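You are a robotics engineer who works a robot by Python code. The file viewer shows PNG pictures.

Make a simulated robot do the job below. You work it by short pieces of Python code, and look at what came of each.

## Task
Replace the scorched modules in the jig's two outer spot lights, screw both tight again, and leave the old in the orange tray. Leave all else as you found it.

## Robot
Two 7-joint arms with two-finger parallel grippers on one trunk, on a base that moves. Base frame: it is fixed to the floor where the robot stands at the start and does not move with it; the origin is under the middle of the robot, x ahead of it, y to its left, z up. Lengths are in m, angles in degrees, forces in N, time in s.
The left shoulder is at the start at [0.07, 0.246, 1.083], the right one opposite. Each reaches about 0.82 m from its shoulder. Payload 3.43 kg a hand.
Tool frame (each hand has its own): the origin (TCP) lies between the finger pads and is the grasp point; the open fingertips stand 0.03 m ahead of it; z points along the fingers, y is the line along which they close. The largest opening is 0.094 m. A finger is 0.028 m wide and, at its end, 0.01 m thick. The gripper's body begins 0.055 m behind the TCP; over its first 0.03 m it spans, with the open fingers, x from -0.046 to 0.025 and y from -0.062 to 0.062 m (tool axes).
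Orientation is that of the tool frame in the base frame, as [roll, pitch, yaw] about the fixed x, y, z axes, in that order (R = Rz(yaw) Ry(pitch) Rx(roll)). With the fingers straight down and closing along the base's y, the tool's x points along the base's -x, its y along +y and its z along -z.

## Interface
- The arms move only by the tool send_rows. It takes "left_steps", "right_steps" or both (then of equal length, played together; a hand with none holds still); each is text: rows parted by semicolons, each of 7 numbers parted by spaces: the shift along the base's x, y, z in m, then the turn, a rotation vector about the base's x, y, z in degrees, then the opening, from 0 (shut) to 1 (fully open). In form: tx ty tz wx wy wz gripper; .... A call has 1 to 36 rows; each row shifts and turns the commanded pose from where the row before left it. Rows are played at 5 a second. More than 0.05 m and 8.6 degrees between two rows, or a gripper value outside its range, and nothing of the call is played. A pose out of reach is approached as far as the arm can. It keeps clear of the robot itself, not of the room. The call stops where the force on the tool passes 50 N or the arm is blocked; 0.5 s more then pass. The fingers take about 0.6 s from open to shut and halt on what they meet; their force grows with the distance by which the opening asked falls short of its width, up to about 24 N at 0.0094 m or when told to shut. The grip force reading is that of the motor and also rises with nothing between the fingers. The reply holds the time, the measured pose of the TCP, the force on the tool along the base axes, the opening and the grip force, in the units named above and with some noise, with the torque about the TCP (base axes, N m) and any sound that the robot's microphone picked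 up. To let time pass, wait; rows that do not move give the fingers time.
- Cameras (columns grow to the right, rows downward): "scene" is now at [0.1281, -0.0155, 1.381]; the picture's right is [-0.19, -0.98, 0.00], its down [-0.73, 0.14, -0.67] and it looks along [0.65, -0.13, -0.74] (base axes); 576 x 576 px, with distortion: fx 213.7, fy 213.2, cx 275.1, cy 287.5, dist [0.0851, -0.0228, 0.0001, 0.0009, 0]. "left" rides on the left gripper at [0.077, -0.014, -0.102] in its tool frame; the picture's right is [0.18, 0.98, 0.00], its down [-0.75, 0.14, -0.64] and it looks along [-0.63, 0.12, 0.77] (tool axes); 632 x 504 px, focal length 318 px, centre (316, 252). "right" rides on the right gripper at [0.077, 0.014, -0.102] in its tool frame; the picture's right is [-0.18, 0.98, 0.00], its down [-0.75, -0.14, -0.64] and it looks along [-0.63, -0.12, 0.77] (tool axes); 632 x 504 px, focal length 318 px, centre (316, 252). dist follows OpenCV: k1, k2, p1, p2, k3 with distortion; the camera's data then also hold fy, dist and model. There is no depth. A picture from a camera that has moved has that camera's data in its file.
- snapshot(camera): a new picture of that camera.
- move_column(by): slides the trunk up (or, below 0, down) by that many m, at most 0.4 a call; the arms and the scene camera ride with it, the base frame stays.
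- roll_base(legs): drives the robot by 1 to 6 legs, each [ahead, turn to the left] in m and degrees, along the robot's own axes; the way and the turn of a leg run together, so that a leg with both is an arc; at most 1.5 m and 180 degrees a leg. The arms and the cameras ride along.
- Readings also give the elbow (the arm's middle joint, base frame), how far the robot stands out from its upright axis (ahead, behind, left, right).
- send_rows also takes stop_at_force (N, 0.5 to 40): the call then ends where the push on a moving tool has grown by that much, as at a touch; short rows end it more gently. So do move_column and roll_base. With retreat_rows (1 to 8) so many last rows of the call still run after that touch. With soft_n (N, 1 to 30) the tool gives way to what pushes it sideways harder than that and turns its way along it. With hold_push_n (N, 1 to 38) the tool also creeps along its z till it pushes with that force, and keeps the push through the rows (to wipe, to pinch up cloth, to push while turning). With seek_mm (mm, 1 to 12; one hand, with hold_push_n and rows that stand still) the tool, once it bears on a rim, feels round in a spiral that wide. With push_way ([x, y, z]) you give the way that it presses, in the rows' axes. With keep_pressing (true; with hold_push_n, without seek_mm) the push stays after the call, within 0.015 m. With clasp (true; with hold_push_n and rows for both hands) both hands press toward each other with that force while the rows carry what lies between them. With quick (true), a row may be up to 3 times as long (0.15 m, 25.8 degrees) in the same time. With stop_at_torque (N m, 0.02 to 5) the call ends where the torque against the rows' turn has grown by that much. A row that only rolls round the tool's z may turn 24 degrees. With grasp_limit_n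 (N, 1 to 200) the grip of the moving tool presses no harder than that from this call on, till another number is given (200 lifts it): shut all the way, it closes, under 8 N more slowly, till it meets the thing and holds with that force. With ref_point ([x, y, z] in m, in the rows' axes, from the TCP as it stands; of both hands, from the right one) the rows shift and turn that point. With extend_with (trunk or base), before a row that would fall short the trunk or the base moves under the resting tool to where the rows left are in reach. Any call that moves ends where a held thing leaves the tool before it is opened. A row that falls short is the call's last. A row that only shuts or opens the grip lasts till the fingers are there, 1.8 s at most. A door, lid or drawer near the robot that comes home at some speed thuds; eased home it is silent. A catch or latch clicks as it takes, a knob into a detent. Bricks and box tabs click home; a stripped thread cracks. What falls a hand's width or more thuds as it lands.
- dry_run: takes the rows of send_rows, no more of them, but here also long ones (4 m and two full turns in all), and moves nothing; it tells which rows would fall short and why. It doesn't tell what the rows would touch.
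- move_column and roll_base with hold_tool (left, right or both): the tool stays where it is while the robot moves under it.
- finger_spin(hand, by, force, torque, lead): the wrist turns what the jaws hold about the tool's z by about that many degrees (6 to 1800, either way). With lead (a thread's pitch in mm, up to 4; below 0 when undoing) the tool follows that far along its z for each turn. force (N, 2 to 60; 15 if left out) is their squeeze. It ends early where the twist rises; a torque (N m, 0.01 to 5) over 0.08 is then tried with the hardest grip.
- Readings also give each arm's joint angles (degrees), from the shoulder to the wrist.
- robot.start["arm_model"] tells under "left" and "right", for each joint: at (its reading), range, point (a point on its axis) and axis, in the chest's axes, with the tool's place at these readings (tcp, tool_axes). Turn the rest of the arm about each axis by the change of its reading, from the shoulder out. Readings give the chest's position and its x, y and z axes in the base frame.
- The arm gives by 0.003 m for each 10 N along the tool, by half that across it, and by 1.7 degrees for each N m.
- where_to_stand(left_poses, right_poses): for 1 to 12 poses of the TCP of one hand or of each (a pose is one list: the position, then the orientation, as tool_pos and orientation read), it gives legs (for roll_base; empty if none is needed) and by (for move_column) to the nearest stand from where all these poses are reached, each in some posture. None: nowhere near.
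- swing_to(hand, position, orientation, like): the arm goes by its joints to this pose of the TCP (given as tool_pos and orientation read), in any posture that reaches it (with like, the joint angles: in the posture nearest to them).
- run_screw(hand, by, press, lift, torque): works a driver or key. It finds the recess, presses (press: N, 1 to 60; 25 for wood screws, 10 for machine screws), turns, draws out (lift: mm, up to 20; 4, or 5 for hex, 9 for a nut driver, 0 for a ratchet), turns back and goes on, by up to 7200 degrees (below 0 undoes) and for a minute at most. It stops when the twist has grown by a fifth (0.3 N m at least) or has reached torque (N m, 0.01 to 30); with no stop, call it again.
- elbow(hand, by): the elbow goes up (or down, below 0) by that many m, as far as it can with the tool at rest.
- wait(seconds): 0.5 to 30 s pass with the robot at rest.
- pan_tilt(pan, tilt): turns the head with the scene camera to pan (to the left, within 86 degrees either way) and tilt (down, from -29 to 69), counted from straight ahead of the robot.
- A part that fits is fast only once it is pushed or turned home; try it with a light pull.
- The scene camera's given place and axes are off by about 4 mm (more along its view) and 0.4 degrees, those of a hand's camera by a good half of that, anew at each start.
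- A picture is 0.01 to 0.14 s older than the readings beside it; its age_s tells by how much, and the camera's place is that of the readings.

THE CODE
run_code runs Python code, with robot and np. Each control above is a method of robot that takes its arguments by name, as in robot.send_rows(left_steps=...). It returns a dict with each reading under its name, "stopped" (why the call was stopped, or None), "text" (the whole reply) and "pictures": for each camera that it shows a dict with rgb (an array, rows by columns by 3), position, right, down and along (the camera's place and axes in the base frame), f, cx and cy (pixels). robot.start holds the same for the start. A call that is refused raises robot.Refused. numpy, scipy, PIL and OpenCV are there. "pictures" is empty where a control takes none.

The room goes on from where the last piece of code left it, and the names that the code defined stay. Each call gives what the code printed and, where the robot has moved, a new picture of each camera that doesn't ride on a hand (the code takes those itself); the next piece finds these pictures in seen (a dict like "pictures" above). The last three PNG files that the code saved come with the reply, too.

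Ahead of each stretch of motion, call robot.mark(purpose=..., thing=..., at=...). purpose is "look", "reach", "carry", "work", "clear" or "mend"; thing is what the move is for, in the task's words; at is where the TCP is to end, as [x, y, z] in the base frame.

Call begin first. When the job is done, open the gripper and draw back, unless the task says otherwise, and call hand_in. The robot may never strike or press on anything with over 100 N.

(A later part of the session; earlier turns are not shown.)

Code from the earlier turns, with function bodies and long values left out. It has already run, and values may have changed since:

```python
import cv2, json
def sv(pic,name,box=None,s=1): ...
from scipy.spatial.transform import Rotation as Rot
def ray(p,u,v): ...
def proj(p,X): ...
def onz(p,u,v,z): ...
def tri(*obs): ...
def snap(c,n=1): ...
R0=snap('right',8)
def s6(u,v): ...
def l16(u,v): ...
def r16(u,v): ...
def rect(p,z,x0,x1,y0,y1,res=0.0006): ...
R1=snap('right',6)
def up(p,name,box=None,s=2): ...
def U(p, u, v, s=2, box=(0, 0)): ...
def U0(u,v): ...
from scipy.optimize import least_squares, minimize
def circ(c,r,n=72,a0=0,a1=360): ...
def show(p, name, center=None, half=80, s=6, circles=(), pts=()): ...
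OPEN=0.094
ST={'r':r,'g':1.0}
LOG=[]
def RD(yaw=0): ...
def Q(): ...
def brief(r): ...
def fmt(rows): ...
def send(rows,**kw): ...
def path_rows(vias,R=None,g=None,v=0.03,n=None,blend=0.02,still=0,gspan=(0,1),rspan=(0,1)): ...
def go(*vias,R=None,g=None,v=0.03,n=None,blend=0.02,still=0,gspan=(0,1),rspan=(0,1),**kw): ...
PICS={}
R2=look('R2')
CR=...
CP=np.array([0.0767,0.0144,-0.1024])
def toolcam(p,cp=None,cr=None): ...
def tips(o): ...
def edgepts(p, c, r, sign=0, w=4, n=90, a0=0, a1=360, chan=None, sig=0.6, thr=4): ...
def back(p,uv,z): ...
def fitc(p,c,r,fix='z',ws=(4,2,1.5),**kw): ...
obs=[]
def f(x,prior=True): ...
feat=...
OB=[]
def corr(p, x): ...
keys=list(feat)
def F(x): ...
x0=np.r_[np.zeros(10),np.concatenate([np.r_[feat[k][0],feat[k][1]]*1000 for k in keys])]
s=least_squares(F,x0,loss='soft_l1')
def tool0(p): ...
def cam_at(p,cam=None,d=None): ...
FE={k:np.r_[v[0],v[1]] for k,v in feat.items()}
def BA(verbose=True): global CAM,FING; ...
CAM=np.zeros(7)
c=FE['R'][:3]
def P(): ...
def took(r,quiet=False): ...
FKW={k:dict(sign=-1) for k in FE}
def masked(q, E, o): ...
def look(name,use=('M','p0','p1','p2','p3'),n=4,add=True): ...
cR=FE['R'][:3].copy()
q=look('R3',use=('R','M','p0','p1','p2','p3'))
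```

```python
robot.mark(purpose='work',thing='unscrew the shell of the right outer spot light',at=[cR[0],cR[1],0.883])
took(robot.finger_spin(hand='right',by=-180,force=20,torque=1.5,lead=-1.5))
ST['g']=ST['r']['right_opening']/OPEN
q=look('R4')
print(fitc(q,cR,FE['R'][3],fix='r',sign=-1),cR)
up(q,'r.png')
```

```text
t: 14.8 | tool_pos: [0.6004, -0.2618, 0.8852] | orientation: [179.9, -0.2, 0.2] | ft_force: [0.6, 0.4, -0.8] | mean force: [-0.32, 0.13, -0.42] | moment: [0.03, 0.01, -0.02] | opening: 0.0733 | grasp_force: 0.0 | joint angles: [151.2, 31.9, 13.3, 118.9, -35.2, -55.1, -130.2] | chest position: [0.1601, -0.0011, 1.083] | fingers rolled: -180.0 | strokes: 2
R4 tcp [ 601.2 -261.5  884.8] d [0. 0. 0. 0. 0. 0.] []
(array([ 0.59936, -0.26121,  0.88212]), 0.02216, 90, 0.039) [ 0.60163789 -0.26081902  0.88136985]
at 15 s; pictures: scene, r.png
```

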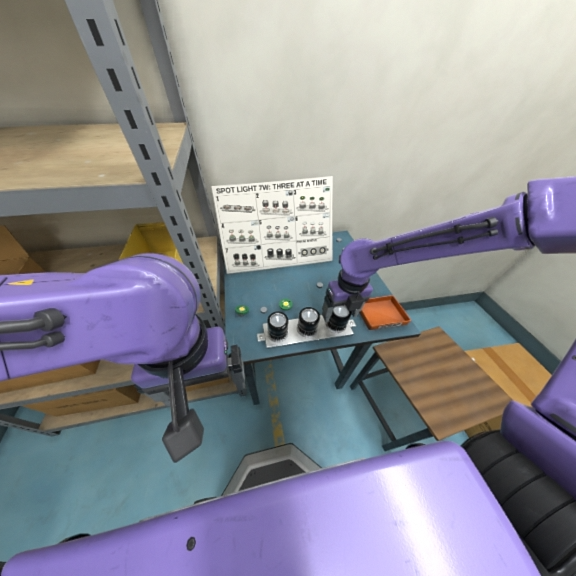

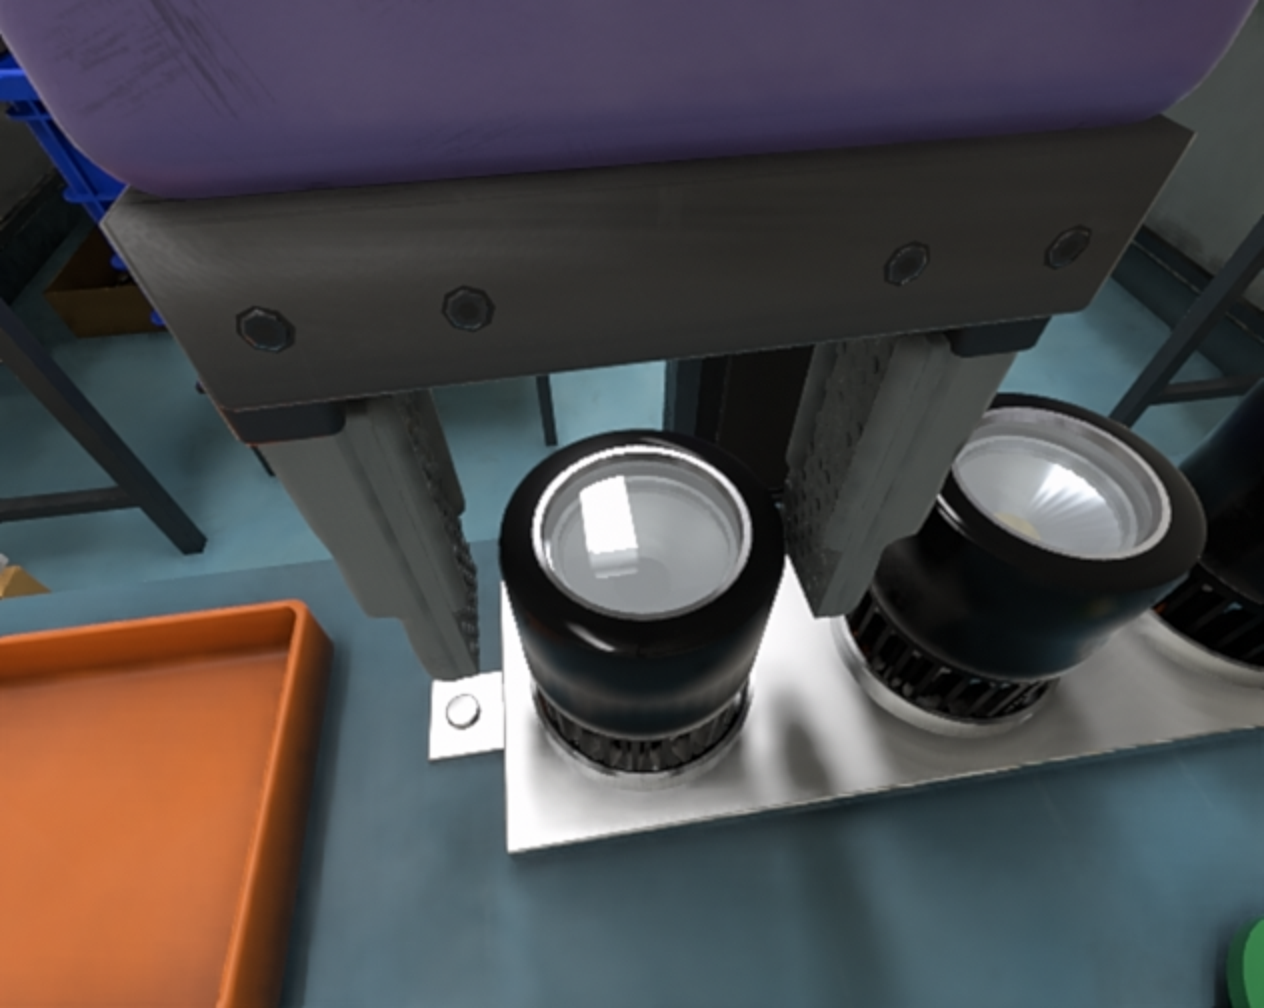

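```python
p=PICS['R4']
c2,r2,n,e=fitc(q,FE['M'][:3]+[-0.0022,-0.0004,0],FE['M'][3],fix='r',sign=-1,ws=(3,2,1.5)); print(c2,r2,n,e,FE['M'])
OB.append(('M',p,masked(q,edgepts(q,c2,r2,w=1.5,n=36,sign=-1,thr=6),p['open'])))
c3,r3,n,e=fitc(q,cR,FE['R'][3],fix='r',sign=-1)
FE['Ra']=np.r_[c3,r3]; OB.append(('Ra',p,edgepts(q,c3,r3,w=1.5,n=36,sign=-1)))
SG=np.array([.4]*3+[.1]*3)
GROUPS=[(['R','M','L'],[2,3]),(['p0','p1','p2','p3'],[2,3]),(['R','Ra'],[3])]
def BA(verbose=True):
    global CAM,FING
    keys=[k for k in FE if any(o[0]==k for o in OB)]; names=sorted({p['name'] for k,p,E in OB}); nf=9+4*len(keys)
    def F(x):
        cam=x[:7]; res=[]
        qs={n:cam_at(PICS[n],cam,x[nf+6*i:nf+6*i+6]) for i,n in enumerate(names)}
        G={k:x[9+4*i:13+4*i] for i,k in enumerate(keys)}
        for k,p,E in OB:
            c=G[k][:3]/1000; q=qs[p['name']]; dist=(c-q['position'])@q['along']
            res.append((np.linalg.norm(back(q,E,c[2])[:,:2]-c[:2],axis=1)-G[k][3]/1000)*318/dist/0.5)
        q=toolcam(R2,CP+cam[:3]/1000,Rot.from_rotvec(cam[3:6],degrees=True).as_matrix()@CR); q['f']=318*(1+cam[6]/100)
        res+= [(proj(q,[sx*(0.014+x[7]/1000),y+np.sign(y)*x[8]/1000,0.026])[0]-uv)/0.6 for sx,y,uv in obs]
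        res.append([x[6]/0.3,x[7]/0.5,x[8]/0.5]); res.append(cam[3:6]/0.3)
        for i,n in enumerate(names): res.append(x[nf+6*i:nf+6*i+6]/SG/(2.5 if n=='R0' else 1))
        for grp,ix in GROUPS:
            g=[G[k] for k in grp if k in G]
            for a in g[1:]: res.append([(a[j]-g[0][j])/(0.1 if j<3 else 0.02) for j in ix])
        return np.concatenate(res)
    x0=np.r_[CAM,FING,np.concatenate([FE[k]*1000 for k in keys]),np.concatenate([PICS[n].get('d',np.zeros(6)) for n in names])]
    s=least_squares(F,x0,loss='soft_l1',max_nfev=40)
    CAM=s.x[:7].copy(); FING=s.x[7:9]
    for i,k in enumerate(keys): FE[k]=s.x[9+4*i:13+4*i]/1000
    for i,n in enumerate(names): PICS[n]['d']=s.x[nf+6*i:nf+6*i+6].copy()
    if verbose:
        sd=np.sqrt(np.diag(np.linalg.pinv(s.jac.T@s.jac)))
        print('cam',s.x[:9].round(2),'sd',sd[:9].round(2),'cost',round(s.cost,1),len(s.fun))
        for k in keys: print(k,(FE[k]*1000).round(2))
        for n in names: print(n,PICS[n]['d'].round(2))
BA()
print(cam_at(PICS['R3'])['t'],cam_at(p)['t'])
print(ST['r']['text'])
```

```text
[ 0.60156 -0.16989  0.88148] 0.02214 76 0.046 [ 0.60364559 -0.17049731  0.88135057  0.02214257]
cam [ 0.45  1.78  1.69 -0.03  0.12 -0.39  0.3  -0.19  0.71] sd [0.55 0.34 0.78 0.08 0.12 0.15 0.34 0.15 0.26] cost 58.3 748
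R [ 600.56 -260.67  882.99   22.09]
M [ 602.53 -170.42  882.96   22.08]
p1 [ 770.55 -269.55  808.26   10.94]
p2 [ 768.8  -344.63  808.28   10.94]
p3 [ 766.98 -419.58  808.23   10.94]
p0 [700.38 -52.03 808.26  10.94]
Ra [ 600.38 -261.37  883.58   22.09]
R0 [ 0.67  0.73  0.87  0.04  0.09 -0.04]
R1 [ 0.18 -0.04 -0.03 -0.05  0.01  0.04]
R2 [-0.87 -0.    0.02  0.07  0.11 -0.01]
R3 [ 0.07 -0.07 -0.08  0.02 -0.15 -0.02]
R4 [ 0.04  0.02 -0.02  0.01 -0.   -0.  ]
[ 0.60144613 -0.26115052  0.88234122] [ 0.60125832 -0.26149722  0.88478351]
t: 14.8
left_tool_pos: [0.418, 0.0717, 1.0422]
left_orientation: [179.9, 0.0, 180.0]
left_ft_force: [0.1, -0.5, -0.8]
left_mean force: [0.24, 0.21, -0.42]
left_moment: [0.01, 0.03, -0.03]
left_opening: 0.0937
left_grasp_force: 0.0
left_joint angles: [170.1, 28.8, 56.3, 135.0, -4.1, -78.6, 91.3]
left_elbow: [0.2905, 0.3632, 1.344]
right_tool_pos: [0.6004, -0.2618, 0.8852]
right_orientation: [179.9, -0.2, 0.2]
right_ft_force: [0.6, 0.4, -0.8]
right_mean force: [-0.32, 0.13, -0.42]
right_moment: [0.03, 0.01, -0.02]
right_opening: 0.0733
right_grasp_force: 0.0
right_joint angles: [151.2, 31.9, 13.3, 118.9, -35.2, -55.1, -130.2]
right_elbow: [0.3749, -0.3936, 1.2873]
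trunk travel left (down, up): [-0.663, 0.177]
robot x, y, heading: [0.1583, 0.001, -0.1]
stands out: [0.545, 0.272, 0.437, 0.468]
chest position: [0.1601, -0.0011, 1.083]
chest axes: [[1.0, -0.0001, -0.0001], [0.0001, 1.0, 0.0001], [0.0001, -0.0001, 1.0]]
head pan, tilt: [-11.2, 48.1]
fingers rolled: -180.0
strokes: 2
at 15 s; pictures: none, as the robot has not moved
```

```python
cR=FE['R'][:3].copy()
robot.mark(purpose='work',thing='unscrew the shell of the right outer spot light',at=[cR[0],cR[1],0.889])
took(robot.finger_spin(hand='right',by=-1080,force=20,torque=1.5,lead=-1.5))
q=look('R5',add=False)
print(fitc(q,cR+[0,0,ST['tcp'][2]-0.8848+0.0006],FE['R'][3],fix='r',sign=-1,ws=(6,3,2,1.5)),cR)
up(q,'r.png')
```

```text
t: 61.7 | tool_pos: [0.6013, -0.2627, 0.8941] | orientation: [-179.3, -0.4, 41.2] | ft_force: [0.5, 0.1, -1.1] | moment: [-0.03, -0.01, -0.01] | opening: 0.0584 | grasp_force: 18.3 | joint angles: [146.3, 46.3, 23.8, 118.4, -43.9, -69.5, -159.3] | chest position: [0.1601, -0.0011, 1.083] | fingers rolled: -940.0 | strokes: 6 | stopped: it has come off its thread and is still held
R5 tcp [ 602.2 -261.6  893.3] d [ 0.56  0.92 -0.37 -0.02 -0.01 -0.01] [('M', 33, 0.12)]
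(array([ 0.59844, -0.26381,  0.88876]), 0.02209, 71, 0.104) [ 0.60056144 -0.26067218  0.8829926 ]
at 62 s; pictures: scene, r.png
```

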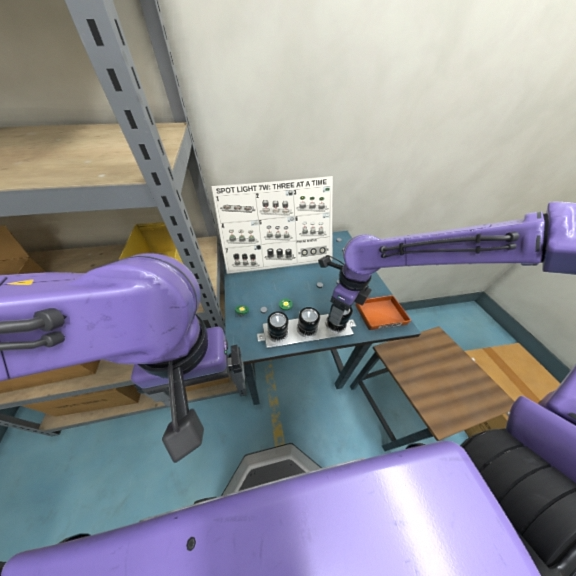

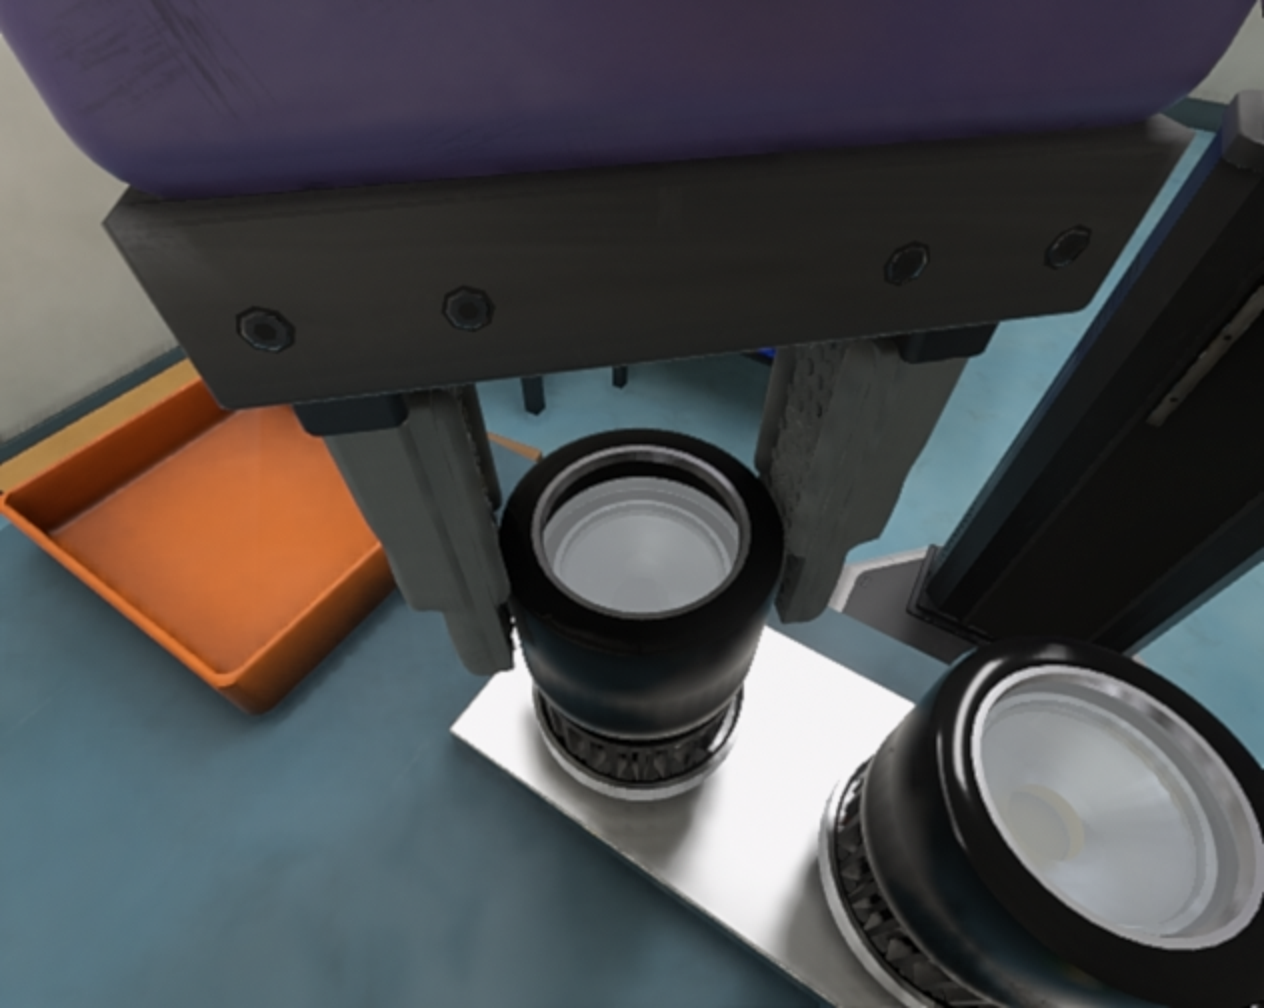

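```python
def Q(): return Rot.from_matrix(ST['Rt']) if ST.get('tcp') is not None and ST.get('Rt') is not None else Rot.from_euler('xyz',ST['r']['right_orientation'],degrees=True)
_look=look
def look(name,use=('M','p0','p1','p2','p3'),n=4,add=True):
    p=snap('right',n); p['tcp']=np.array(ST['r']['right_tool_pos']); p['open']=ST['r']['right_opening']; p['name']=name; PICS[name]=p
    t0,Rt=tool0(p); Rr=Rot.from_euler('xyz',ST['r']['right_orientation'],degrees=True)
    p['t0']=t0; p['R0']=Rot.concatenate([Rot.from_matrix(Rt),Rr]).mean().as_matrix()
    d=np.zeros(6); Es=[]
    for w in (3.5,1.5):
        q=cam_at(p,None,d); Es=[]
        for k in use:
            if (FE[k][:3]-q['position'])@q['along']<0.05: continue
            E=masked(q,edgepts(q,FE[k][:3],FE[k][3],w=w,n=36,thr=6,**FKW[k]),p['open'])
            if len(E)>=16: Es.append((k,E))
        def F(d):
            q=cam_at(p,None,d); res=[d/SG]
            for k,E in Es:
                c=FE[k][:3]; dist=(c-q['position'])@q['along']
                res.append((np.linalg.norm(back(q,E,c[2])[:,:2]-c[:2],axis=1)-FE[k][3])*318/dist/0.5)
            return np.concatenate(res)
        s=least_squares(F,d,loss='soft_l1'); d=s.x
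    p['d']=d; q=cam_at(p); ST['tcp']=q['t']; ST['Rt']=q['Rt']; q['open']=p['open']
    i=6; info=[]
    for k,E in Es:
        e=np.sqrt(np.mean(s.fun[i:i+len(E)]**2))*0.5; i+=len(E); info.append((k,len(E),round(float(e),2)))
        if add and e<0.45: OB.append((k,p,E))
    print(name,'tcp',(q['t']*1000).round(1),'lean',np.degrees(q['Rt'][:2,2]).round(2),'d',d.round(2),info)
    return q
ST['g']=0.0
robot.mark(purpose='carry',thing='shell of the right outer spot light',at=[0.70,-0.315,0.843])
z=q['Rt'][:,2]; lev=Rot.from_rotvec(np.cross(z,[0,0,-1]))*Rot.from_matrix(q['Rt']); ST['Rt']=q['Rt']
go([0.6017,-0.2609,0.905],[0.6017,-0.2609,0.945],R=lev,v=0.01,blend=0.005,rspan=(0,0.4))
q=look('R6')
up(q,'r.png')
```

```text
t: 63.5 | tool_pos: [0.5997, -0.2626, 0.9448] | orientation: [-180.0, 0.3, 41.2] | ft_force: [0.5, 0.2, -0.2] | moment: [-0.01, 0.0, -0.02] | opening: 0.0582 | grasp_force: 23.8 | joint angles: [149.4, 50.7, 30.4, 117.7, -38.4, -83.2, -154.0] | right joints allow a turn about the tool's z of: [290.0, -30.0] | chest position: [0.16, -0.0011, 1.0832]
R6 tcp [ 600.9 -261.1  945.7] lean [-0.16 -0.14] d [ 0.71  0.82  0.04  0.02 -0.04 -0.04] [('M', 36, 0.13)]
at 64 s; pictures: scene, r.png
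```

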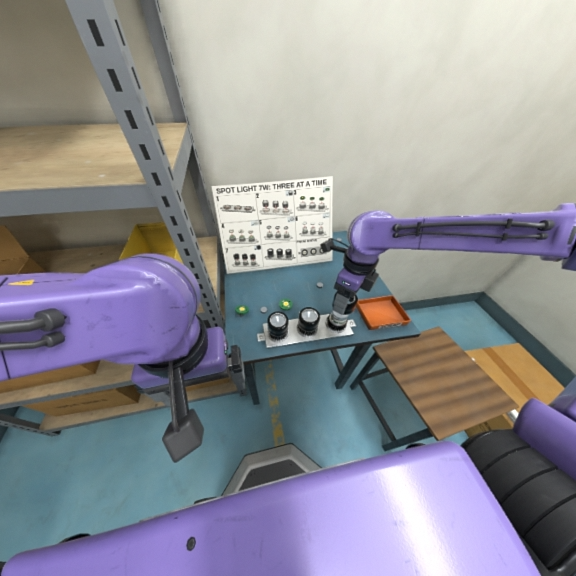

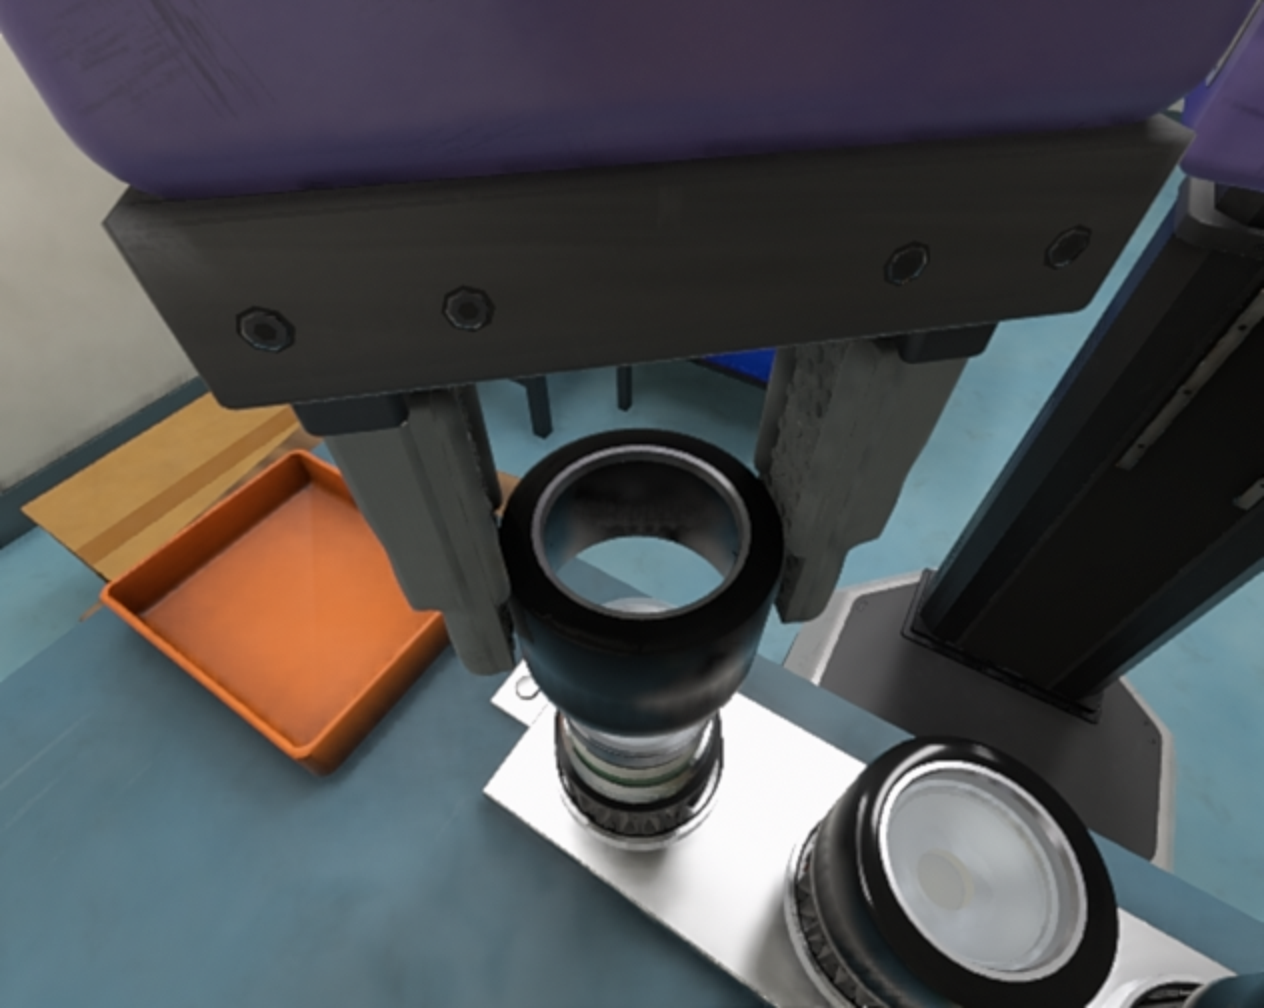

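```python
def path_rows(vias,R=None,g=None,v=0.03,n=None,blend=0.02,still=0,gspan=(0,1),rspan=(0,1),wrap=0):
    pts=[P()]+[np.array(x,float) for x in vias]
    dense=[pts[0]]
    for i in range(1,len(pts)-1):
        a,b,c=pts[i-1],pts[i],pts[i+1]
        la,lc=np.linalg.norm(a-b),np.linalg.norm(c-b)
        A=b+(a-b)/la*min(blend,la/2); C=b+(c-b)/lc*min(blend,lc/2)
        for t in np.linspace(0,1,12): dense.append((1-t)**2*A+2*t*(1-t)*b+t*t*C)
    dense.append(pts[-1]); dense=np.array(dense)
    s=np.r_[0,np.cumsum(np.linalg.norm(np.diff(dense,axis=0),axis=1))]
    w=np.zeros(3) if R is None else (R*Q().inv()).as_rotvec(degrees=True)
    g0=ST['g']; g1=g0 if g is None else g
    n=n or int(max(2,np.ceil(1.3*s[-1]/v)))
    while True:
        t=np.linspace(0,1,n+1); e=0.4*t+0.6*(3*t*t-2*t**3)
        X=np.stack([np.interp(e*s[-1],s,dense[:,k]) for k in range(3)],1)
        ta,tb=np.interp(rspan,e,t)
        er=np.clip((t-ta)/(tb-ta),0,1); eg=np.clip((e-gspan[0])/(gspan[1]-gspan[0]),0,1)
        if np.diff(er).max()*np.linalg.norm(w)<8.5: break
        n+=1
    rows=[list(X[i+1]-X[i])+list(w*(er[i+1]-er[i]))+[g0+(g1-g0)*eg[i+1]] for i in range(n)]
    return rows+[[0]*6+[g1]]*still
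def down(d,f,step=0.002,**kw):
    n=int(np.ceil(d/step)); return send([[0,0,-d/n,0,0,0,ST['g']]]*n,stop_at_force=f,**kw)
def grip(w,**kw): return send([[0,0,0,0,0,0,w/OPEN]],**kw)
SH=np.array([0.705,-0.315])
go([*SH,0.945],[*SH,0.853],R=RD(90),blend=0.05)
print(RD(90).as_euler('xyz',degrees=True))
q=look('R7')
up(q,'r.png')
```

```text
t: 67.2 | tool_pos: [0.7048, -0.3162, 0.8531] | orientation: [179.9, 0.0, -90.2] | ft_force: [0.1, -0.6, 0.6] | moment: [-0.04, 0.0, 0.01] | opening: 0.0581 | grasp_force: 23.3 | joint angles: [134.3, 21.9, 8.1, 90.6, -14.5, -55.3, -64.7] | right joints allow a turn about the tool's z of: [280.0, -140.0] | chest position: [0.1601, -0.001, 1.083]
[-180.    0.  -90.]
R7 tcp [ 704.5 -315.9  852.7] lean [-0.1  -0.01] d [-1.35 -0.6  -0.43 -0.01  0.04 -0.04] [('p2', 36, 0.09)]
at 67 s; pictures: scene, r.png
```

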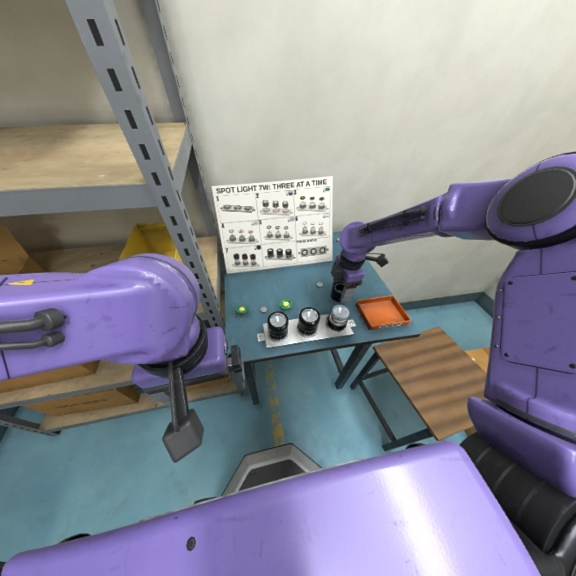

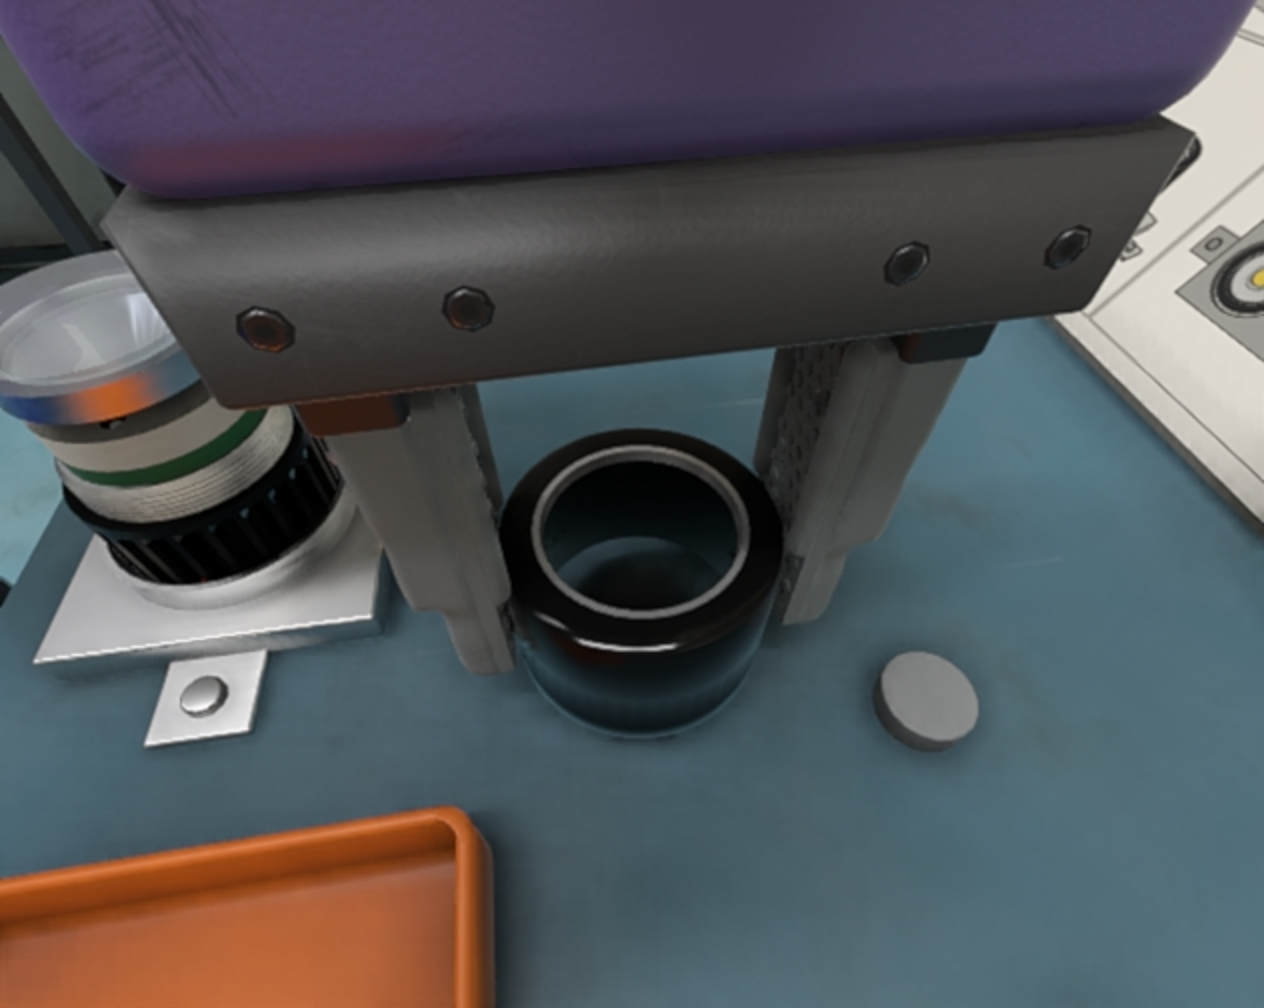

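```python
down(0.016,3)
q=look('R8')
robot.mark(purpose='clear',thing='shell of the right outer spot light',at=[*SH,0.90])
grip(0.070)
Q7=cam_at(PICS['R7'])
print(show(Q7,'a.png',cR-[0,0,0.025],100,6))
```

```text
t: 69.2 | tool_pos: [0.7039, -0.3154, 0.8427] | orientation: [-180.0, 0.0, -90.1] | ft_force: [0.4, -0.1, -0.1] | moment: [-0.03, 0.0, 0.01] | opening: 0.0581 | grasp_force: 23.1 | joint angles: [133.0, 21.8, 8.2, 90.3, -15.0, -54.1, -65.1] | right joints allow a turn about the tool's z of: [280.0, -130.0] | chest position: [0.1599, -0.0011, 1.0829] | stopped in row 7 (right hand): the force on the tool changed by as much as was asked; the commanded pose now lies on the row's line, as far along as the tool got
R8 tcp [ 704.7 -315.8  843.4] lean [-0.01 -0.04] d [ 0.23 -0.31  0.42 -0.01 -0.04 -0.01] [('p2', 36, 0.14)]
t: 69.7 | tool_pos: [0.704, -0.3154, 0.8425] | orientation: [-180.0, 0.0, -90.1] | ft_force: [0.6, -0.4, 0.0] | mean force: [-0.05, -0.14, 0.14] | moment: [-0.02, -0.04, -0.02] | opening: 0.07 | grasp_force: 0.0 | joint angles: [133.0, 21.8, 8.2, 90.3, -15.0, -54.1, -65.1] | right joints allow a turn about the tool's z of: [280.0, -130.0] | chest position: [0.1601, -0.0011, 1.083]
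(-25, 93)
at 70 s; pictures: scene, a.png
```

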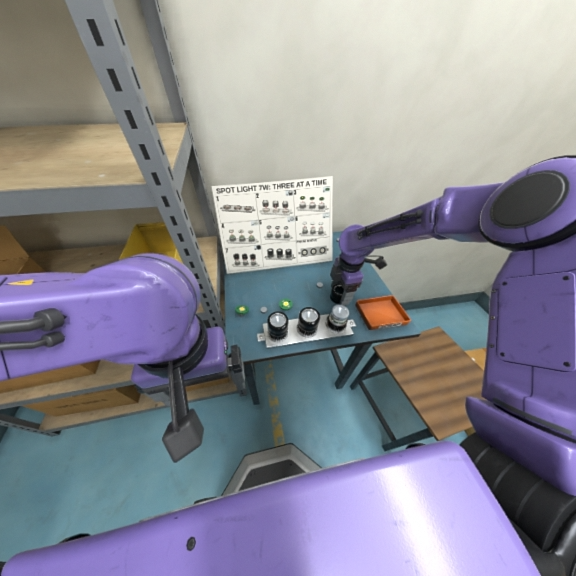

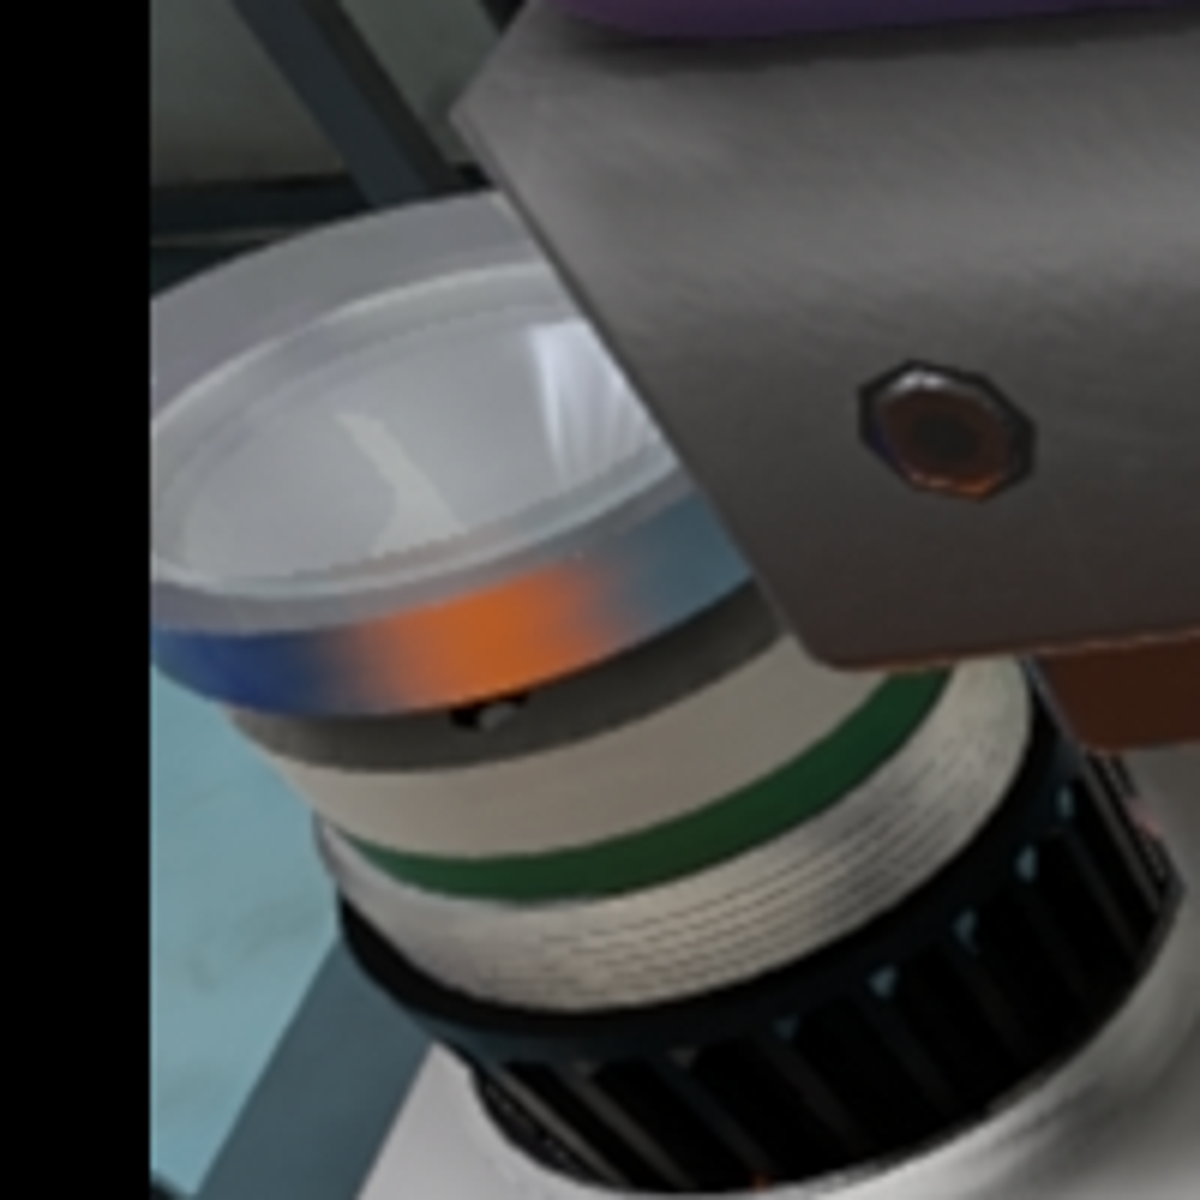

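```python
q=look('R9')
cS,rS,n,e=fitc(q,[*SH,0.842],FE['R'][3],fix='r',sign=-1,ws=(4,2,1.5)); print('shell',cS,n,e)
robot.mark(purpose='reach',thing='lens and reflector of the right outer spot light',at=[cR[0],cR[1],0.895])
go([*P()[:2],0.925],[cR[0],cR[1],0.925],R=RD(0),g=0.062/OPEN,gspan=(0.35,0.9),rspan=(0.15,1),blend=0.045)
q=look('R10')
up(q,'r.png')
print(show(q,'a.png',cR-[0,0,0.02],75,8))
```

```text
R9 tcp [ 704.8 -315.8  843.3] lean [-0.01 -0.04] d [ 0.17 -0.26  0.53 -0.01 -0.04 -0.01] [('p2', 36, 0.15)]
shell [ 0.70455 -0.3142   0.8417 ] 90 0.038
t: 73.0 | tool_pos: [0.5999, -0.2598, 0.9259] | orientation: [-179.9, 0.2, 179.9] | ft_force: [0.4, 0.4, 0.6] | moment: [0.01, 0.01, -0.01] | opening: 0.0627 | grasp_force: 0.0 | joint angles: [160.1, -2.9, -3.7, 118.5, 18.6, -48.7, 5.9] | right joints allow a turn about the tool's z of: [70.0, -250.0] | chest position: [0.1599, -0.0007, 1.083]
R10 tcp [ 600.  -259.5  925.6] lean [-0.03 -0.03] d [-0.04  0.25 -0.18  0.03  0.12  0.05] [('M', 36, 0.1), ('p0', 36, 0.16), ('p1', 36, 0.16), ('p2', 28, 0.48)]
(245, 254)
at 73 s; pictures: scene, r.png, a.png
```

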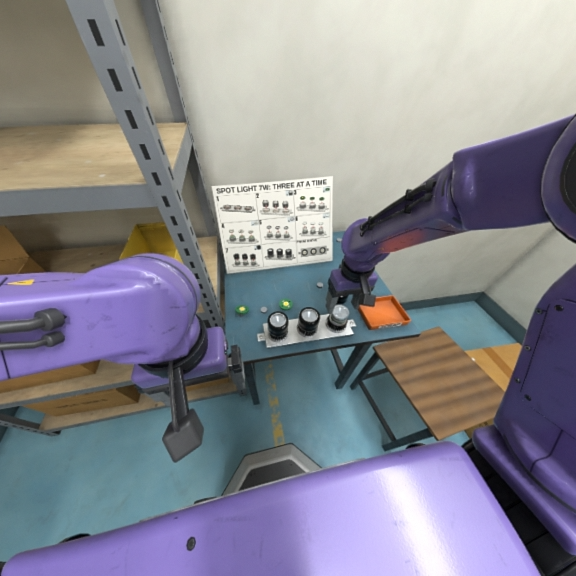

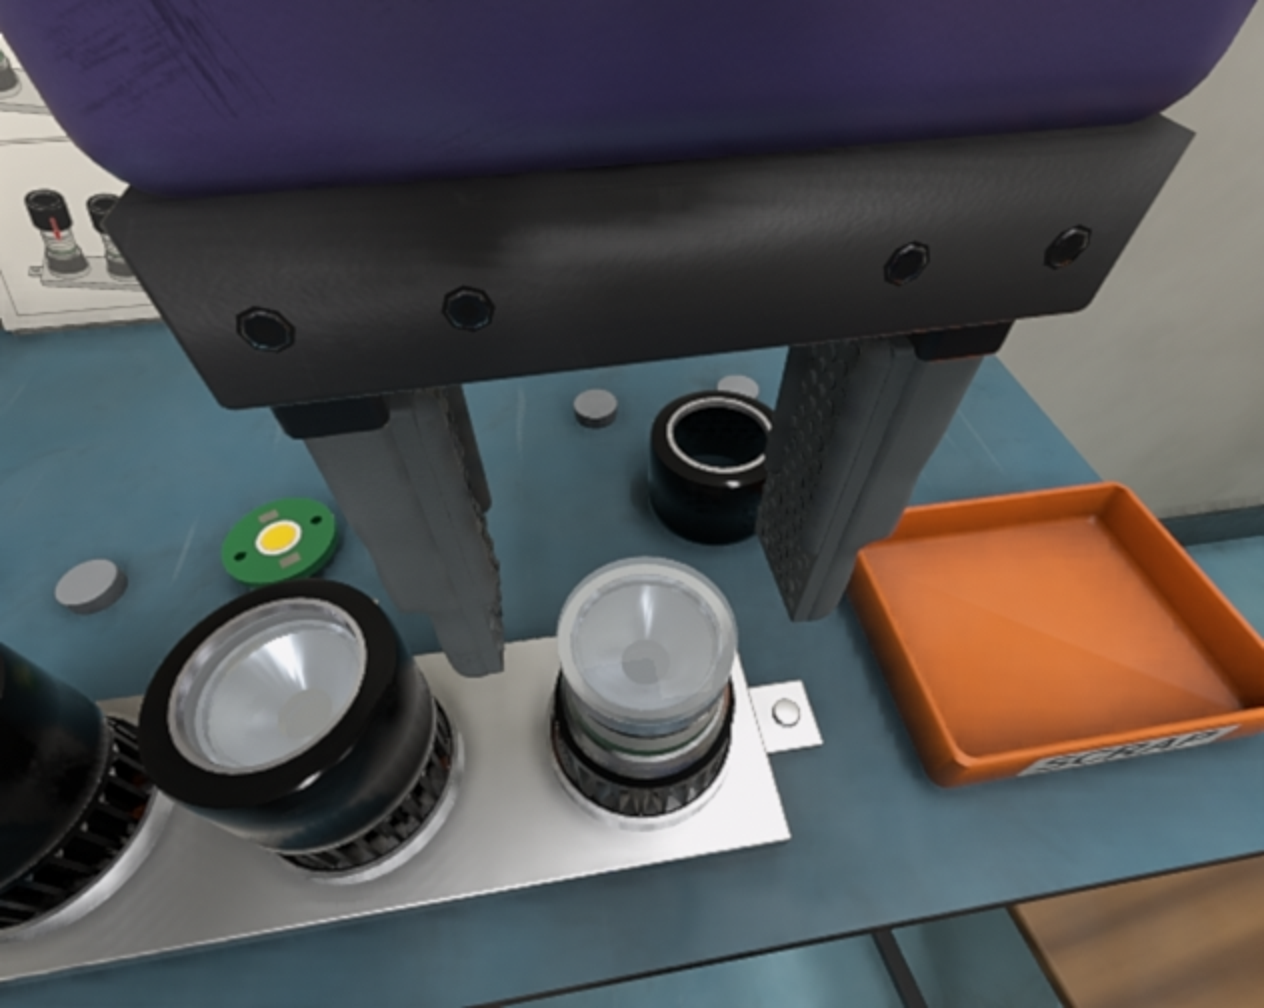

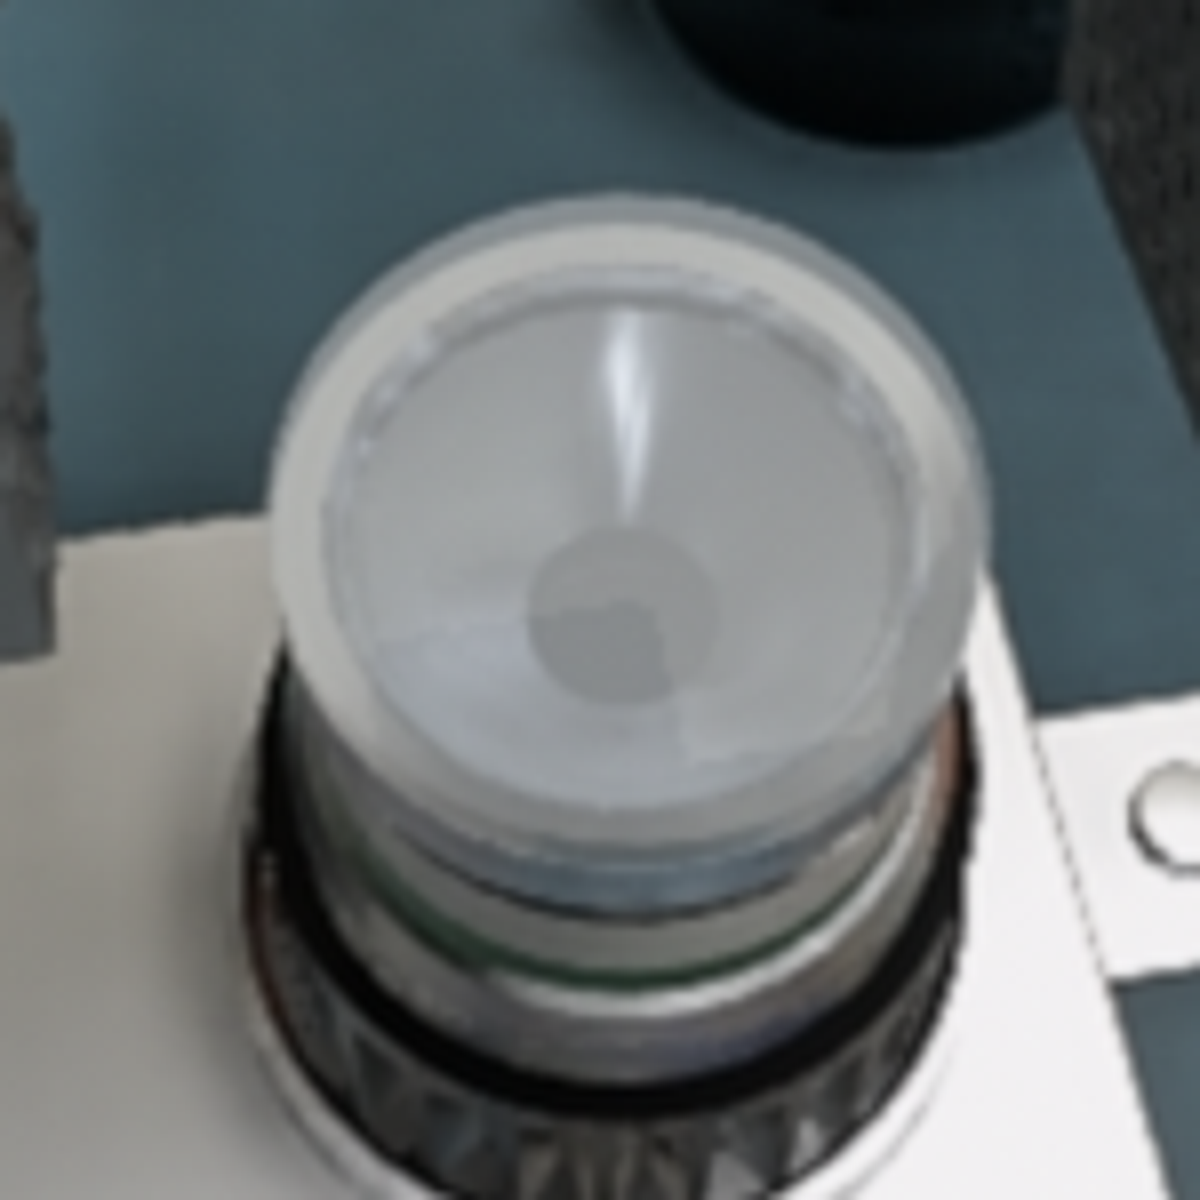

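```python
BA()
Q7=cam_at(PICS['R7']); Q10=cam_at(PICS['R10'])
def px(L,s,box): return np.array([U(None,u,v,s,box)[1:] for u,v in L])
E7=dict(lens=[(152,298),(300,232),(400,206),(495,190)],rimtop=[(152,428),(300,335),(400,295),(540,260),(160,628),(300,632),(450,598),(600,540),(690,492)],
 rimbot=[(160,668),(230,705),(350,716),(500,695),(650,635),(748,577)],holdtop=[(250,745),(350,771),(500,760),(650,712),(785,635)],modtop=[(350,836),(450,858),(600,848),(750,785),(890,672)],
 modbot=[(400,873),(520,903),(650,893),(800,826),(945,690)],thrbot=[(400,945),(550,1010),(750,985),(900,910),(1020,770)])
E10=dict(lens=[(630,192),(450,235),(300,385),(850,262),(990,510)],rimtop=[(630,224),(450,265),(850,300),(270,540),(630,870)],rimbot=[(630,915),(480,885),(770,885)],holdtop=[(630,922)],
 modtop=[(630,972),(480,938),(770,938)],modbot=[(630,995),(480,965),(770,957)],thrbot=[(630,1085),(420,1012),(850,985)])
ks=list(E7)
def F(x):
    res=[x[2:5]/0.7]
    for i,k in enumerate(ks):
        z,rr=x[5+2*i:7+2*i]
        q7=dict(Q7); q7['position']=Q7['position']+x[2:5]/1000
        for qq,E in ((q7,px(E7[k],6,(-25,93))),(Q10,px(E10[k],8,(245,254)))):
            res.append((np.linalg.norm(back(qq,E,z/1000)[:,:2]*1000-x[:2],axis=1)-rr)/0.25)
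    return np.concatenate(res)
s=least_squares(F,np.r_[600.5,-260.7,0,0,0,880,23,876,23,871,23,862,22,854,22,850,22,843,25],loss='soft_l1')
print(s.x[:5].round(2),s.cost,len(s.fun))
for i,k in enumerate(ks): print(k,s.x[5+2*i:7+2*i].round(2))
C=[([s.x[0]/1000,s.x[1]/1000,s.x[5+2*i]/1000],s.x[6+2*i]/1000) for i in range(7)]
show(Q10,'a.png',cR-[0,0,0.02],75,8,C)
q7=dict(Q7); q7['position']=Q7['position']+s.x[2:5]/1000
show(q7,'b.png',cR-[0,0,0.025],100,6,C)
```

```text
cam [ 0.87  1.82  0.85 -0.04  0.18 -0.42  0.59 -0.15  0.86] sd [0.48 0.31 0.65 0.07 0.09 0.13 0.34 0.15 0.24] cost 73.0 1030
R [ 600.38 -260.74  883.48   22.08]
M [ 602.3  -170.52  883.45   22.08]
p1 [ 770.32 -269.62  808.65   10.91]
p2 [ 768.62 -344.57  808.66   10.91]
p3 [ 766.82 -419.41  808.62   10.91]
p0 [700.15 -52.29 808.64  10.91]
Ra [ 600.31 -261.54  884.14   22.08]
R0 [ 0.64  0.64  1.07  0.03  0.03 -0.04]
R1 [ 0.23 -0.07  0.03 -0.05 -0.02  0.03]
R10 [ 0.01  0.13 -0.14  0.02  0.08  0.04]
R2 [-0.81 -0.1   0.05  0.06  0.06 -0.02]
R3 [ 0.21 -0.2  -0.14  0.02 -0.21 -0.03]
R4 [-0.32 -0.1   0.05  0.02  0.01  0.03]
R6 [ 0.27  0.58 -0.02  0.01 -0.03 -0.02]
R7 [-1.34 -0.23 -0.77  0.    0.05 -0.03]
R8 [ 0.18  0.03  0.19  0.   -0.02  0.01]
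R9 [ 0.13  0.08  0.28  0.   -0.03  0.01]
[ 599.19 -261.19   -0.2    -0.35    5.14] 55.43470125778773 65
lens [885.76  21.3 ]
rimtop [879.72  21.9 ]
rimbot [873.69  23.24]
holdtop [867.95  22.37]
modtop [858.77  21.89]
modbot [853.15  21.48]
thrbot [844.01  24.33]
at 73 s; pictures: a.png, b.png
```

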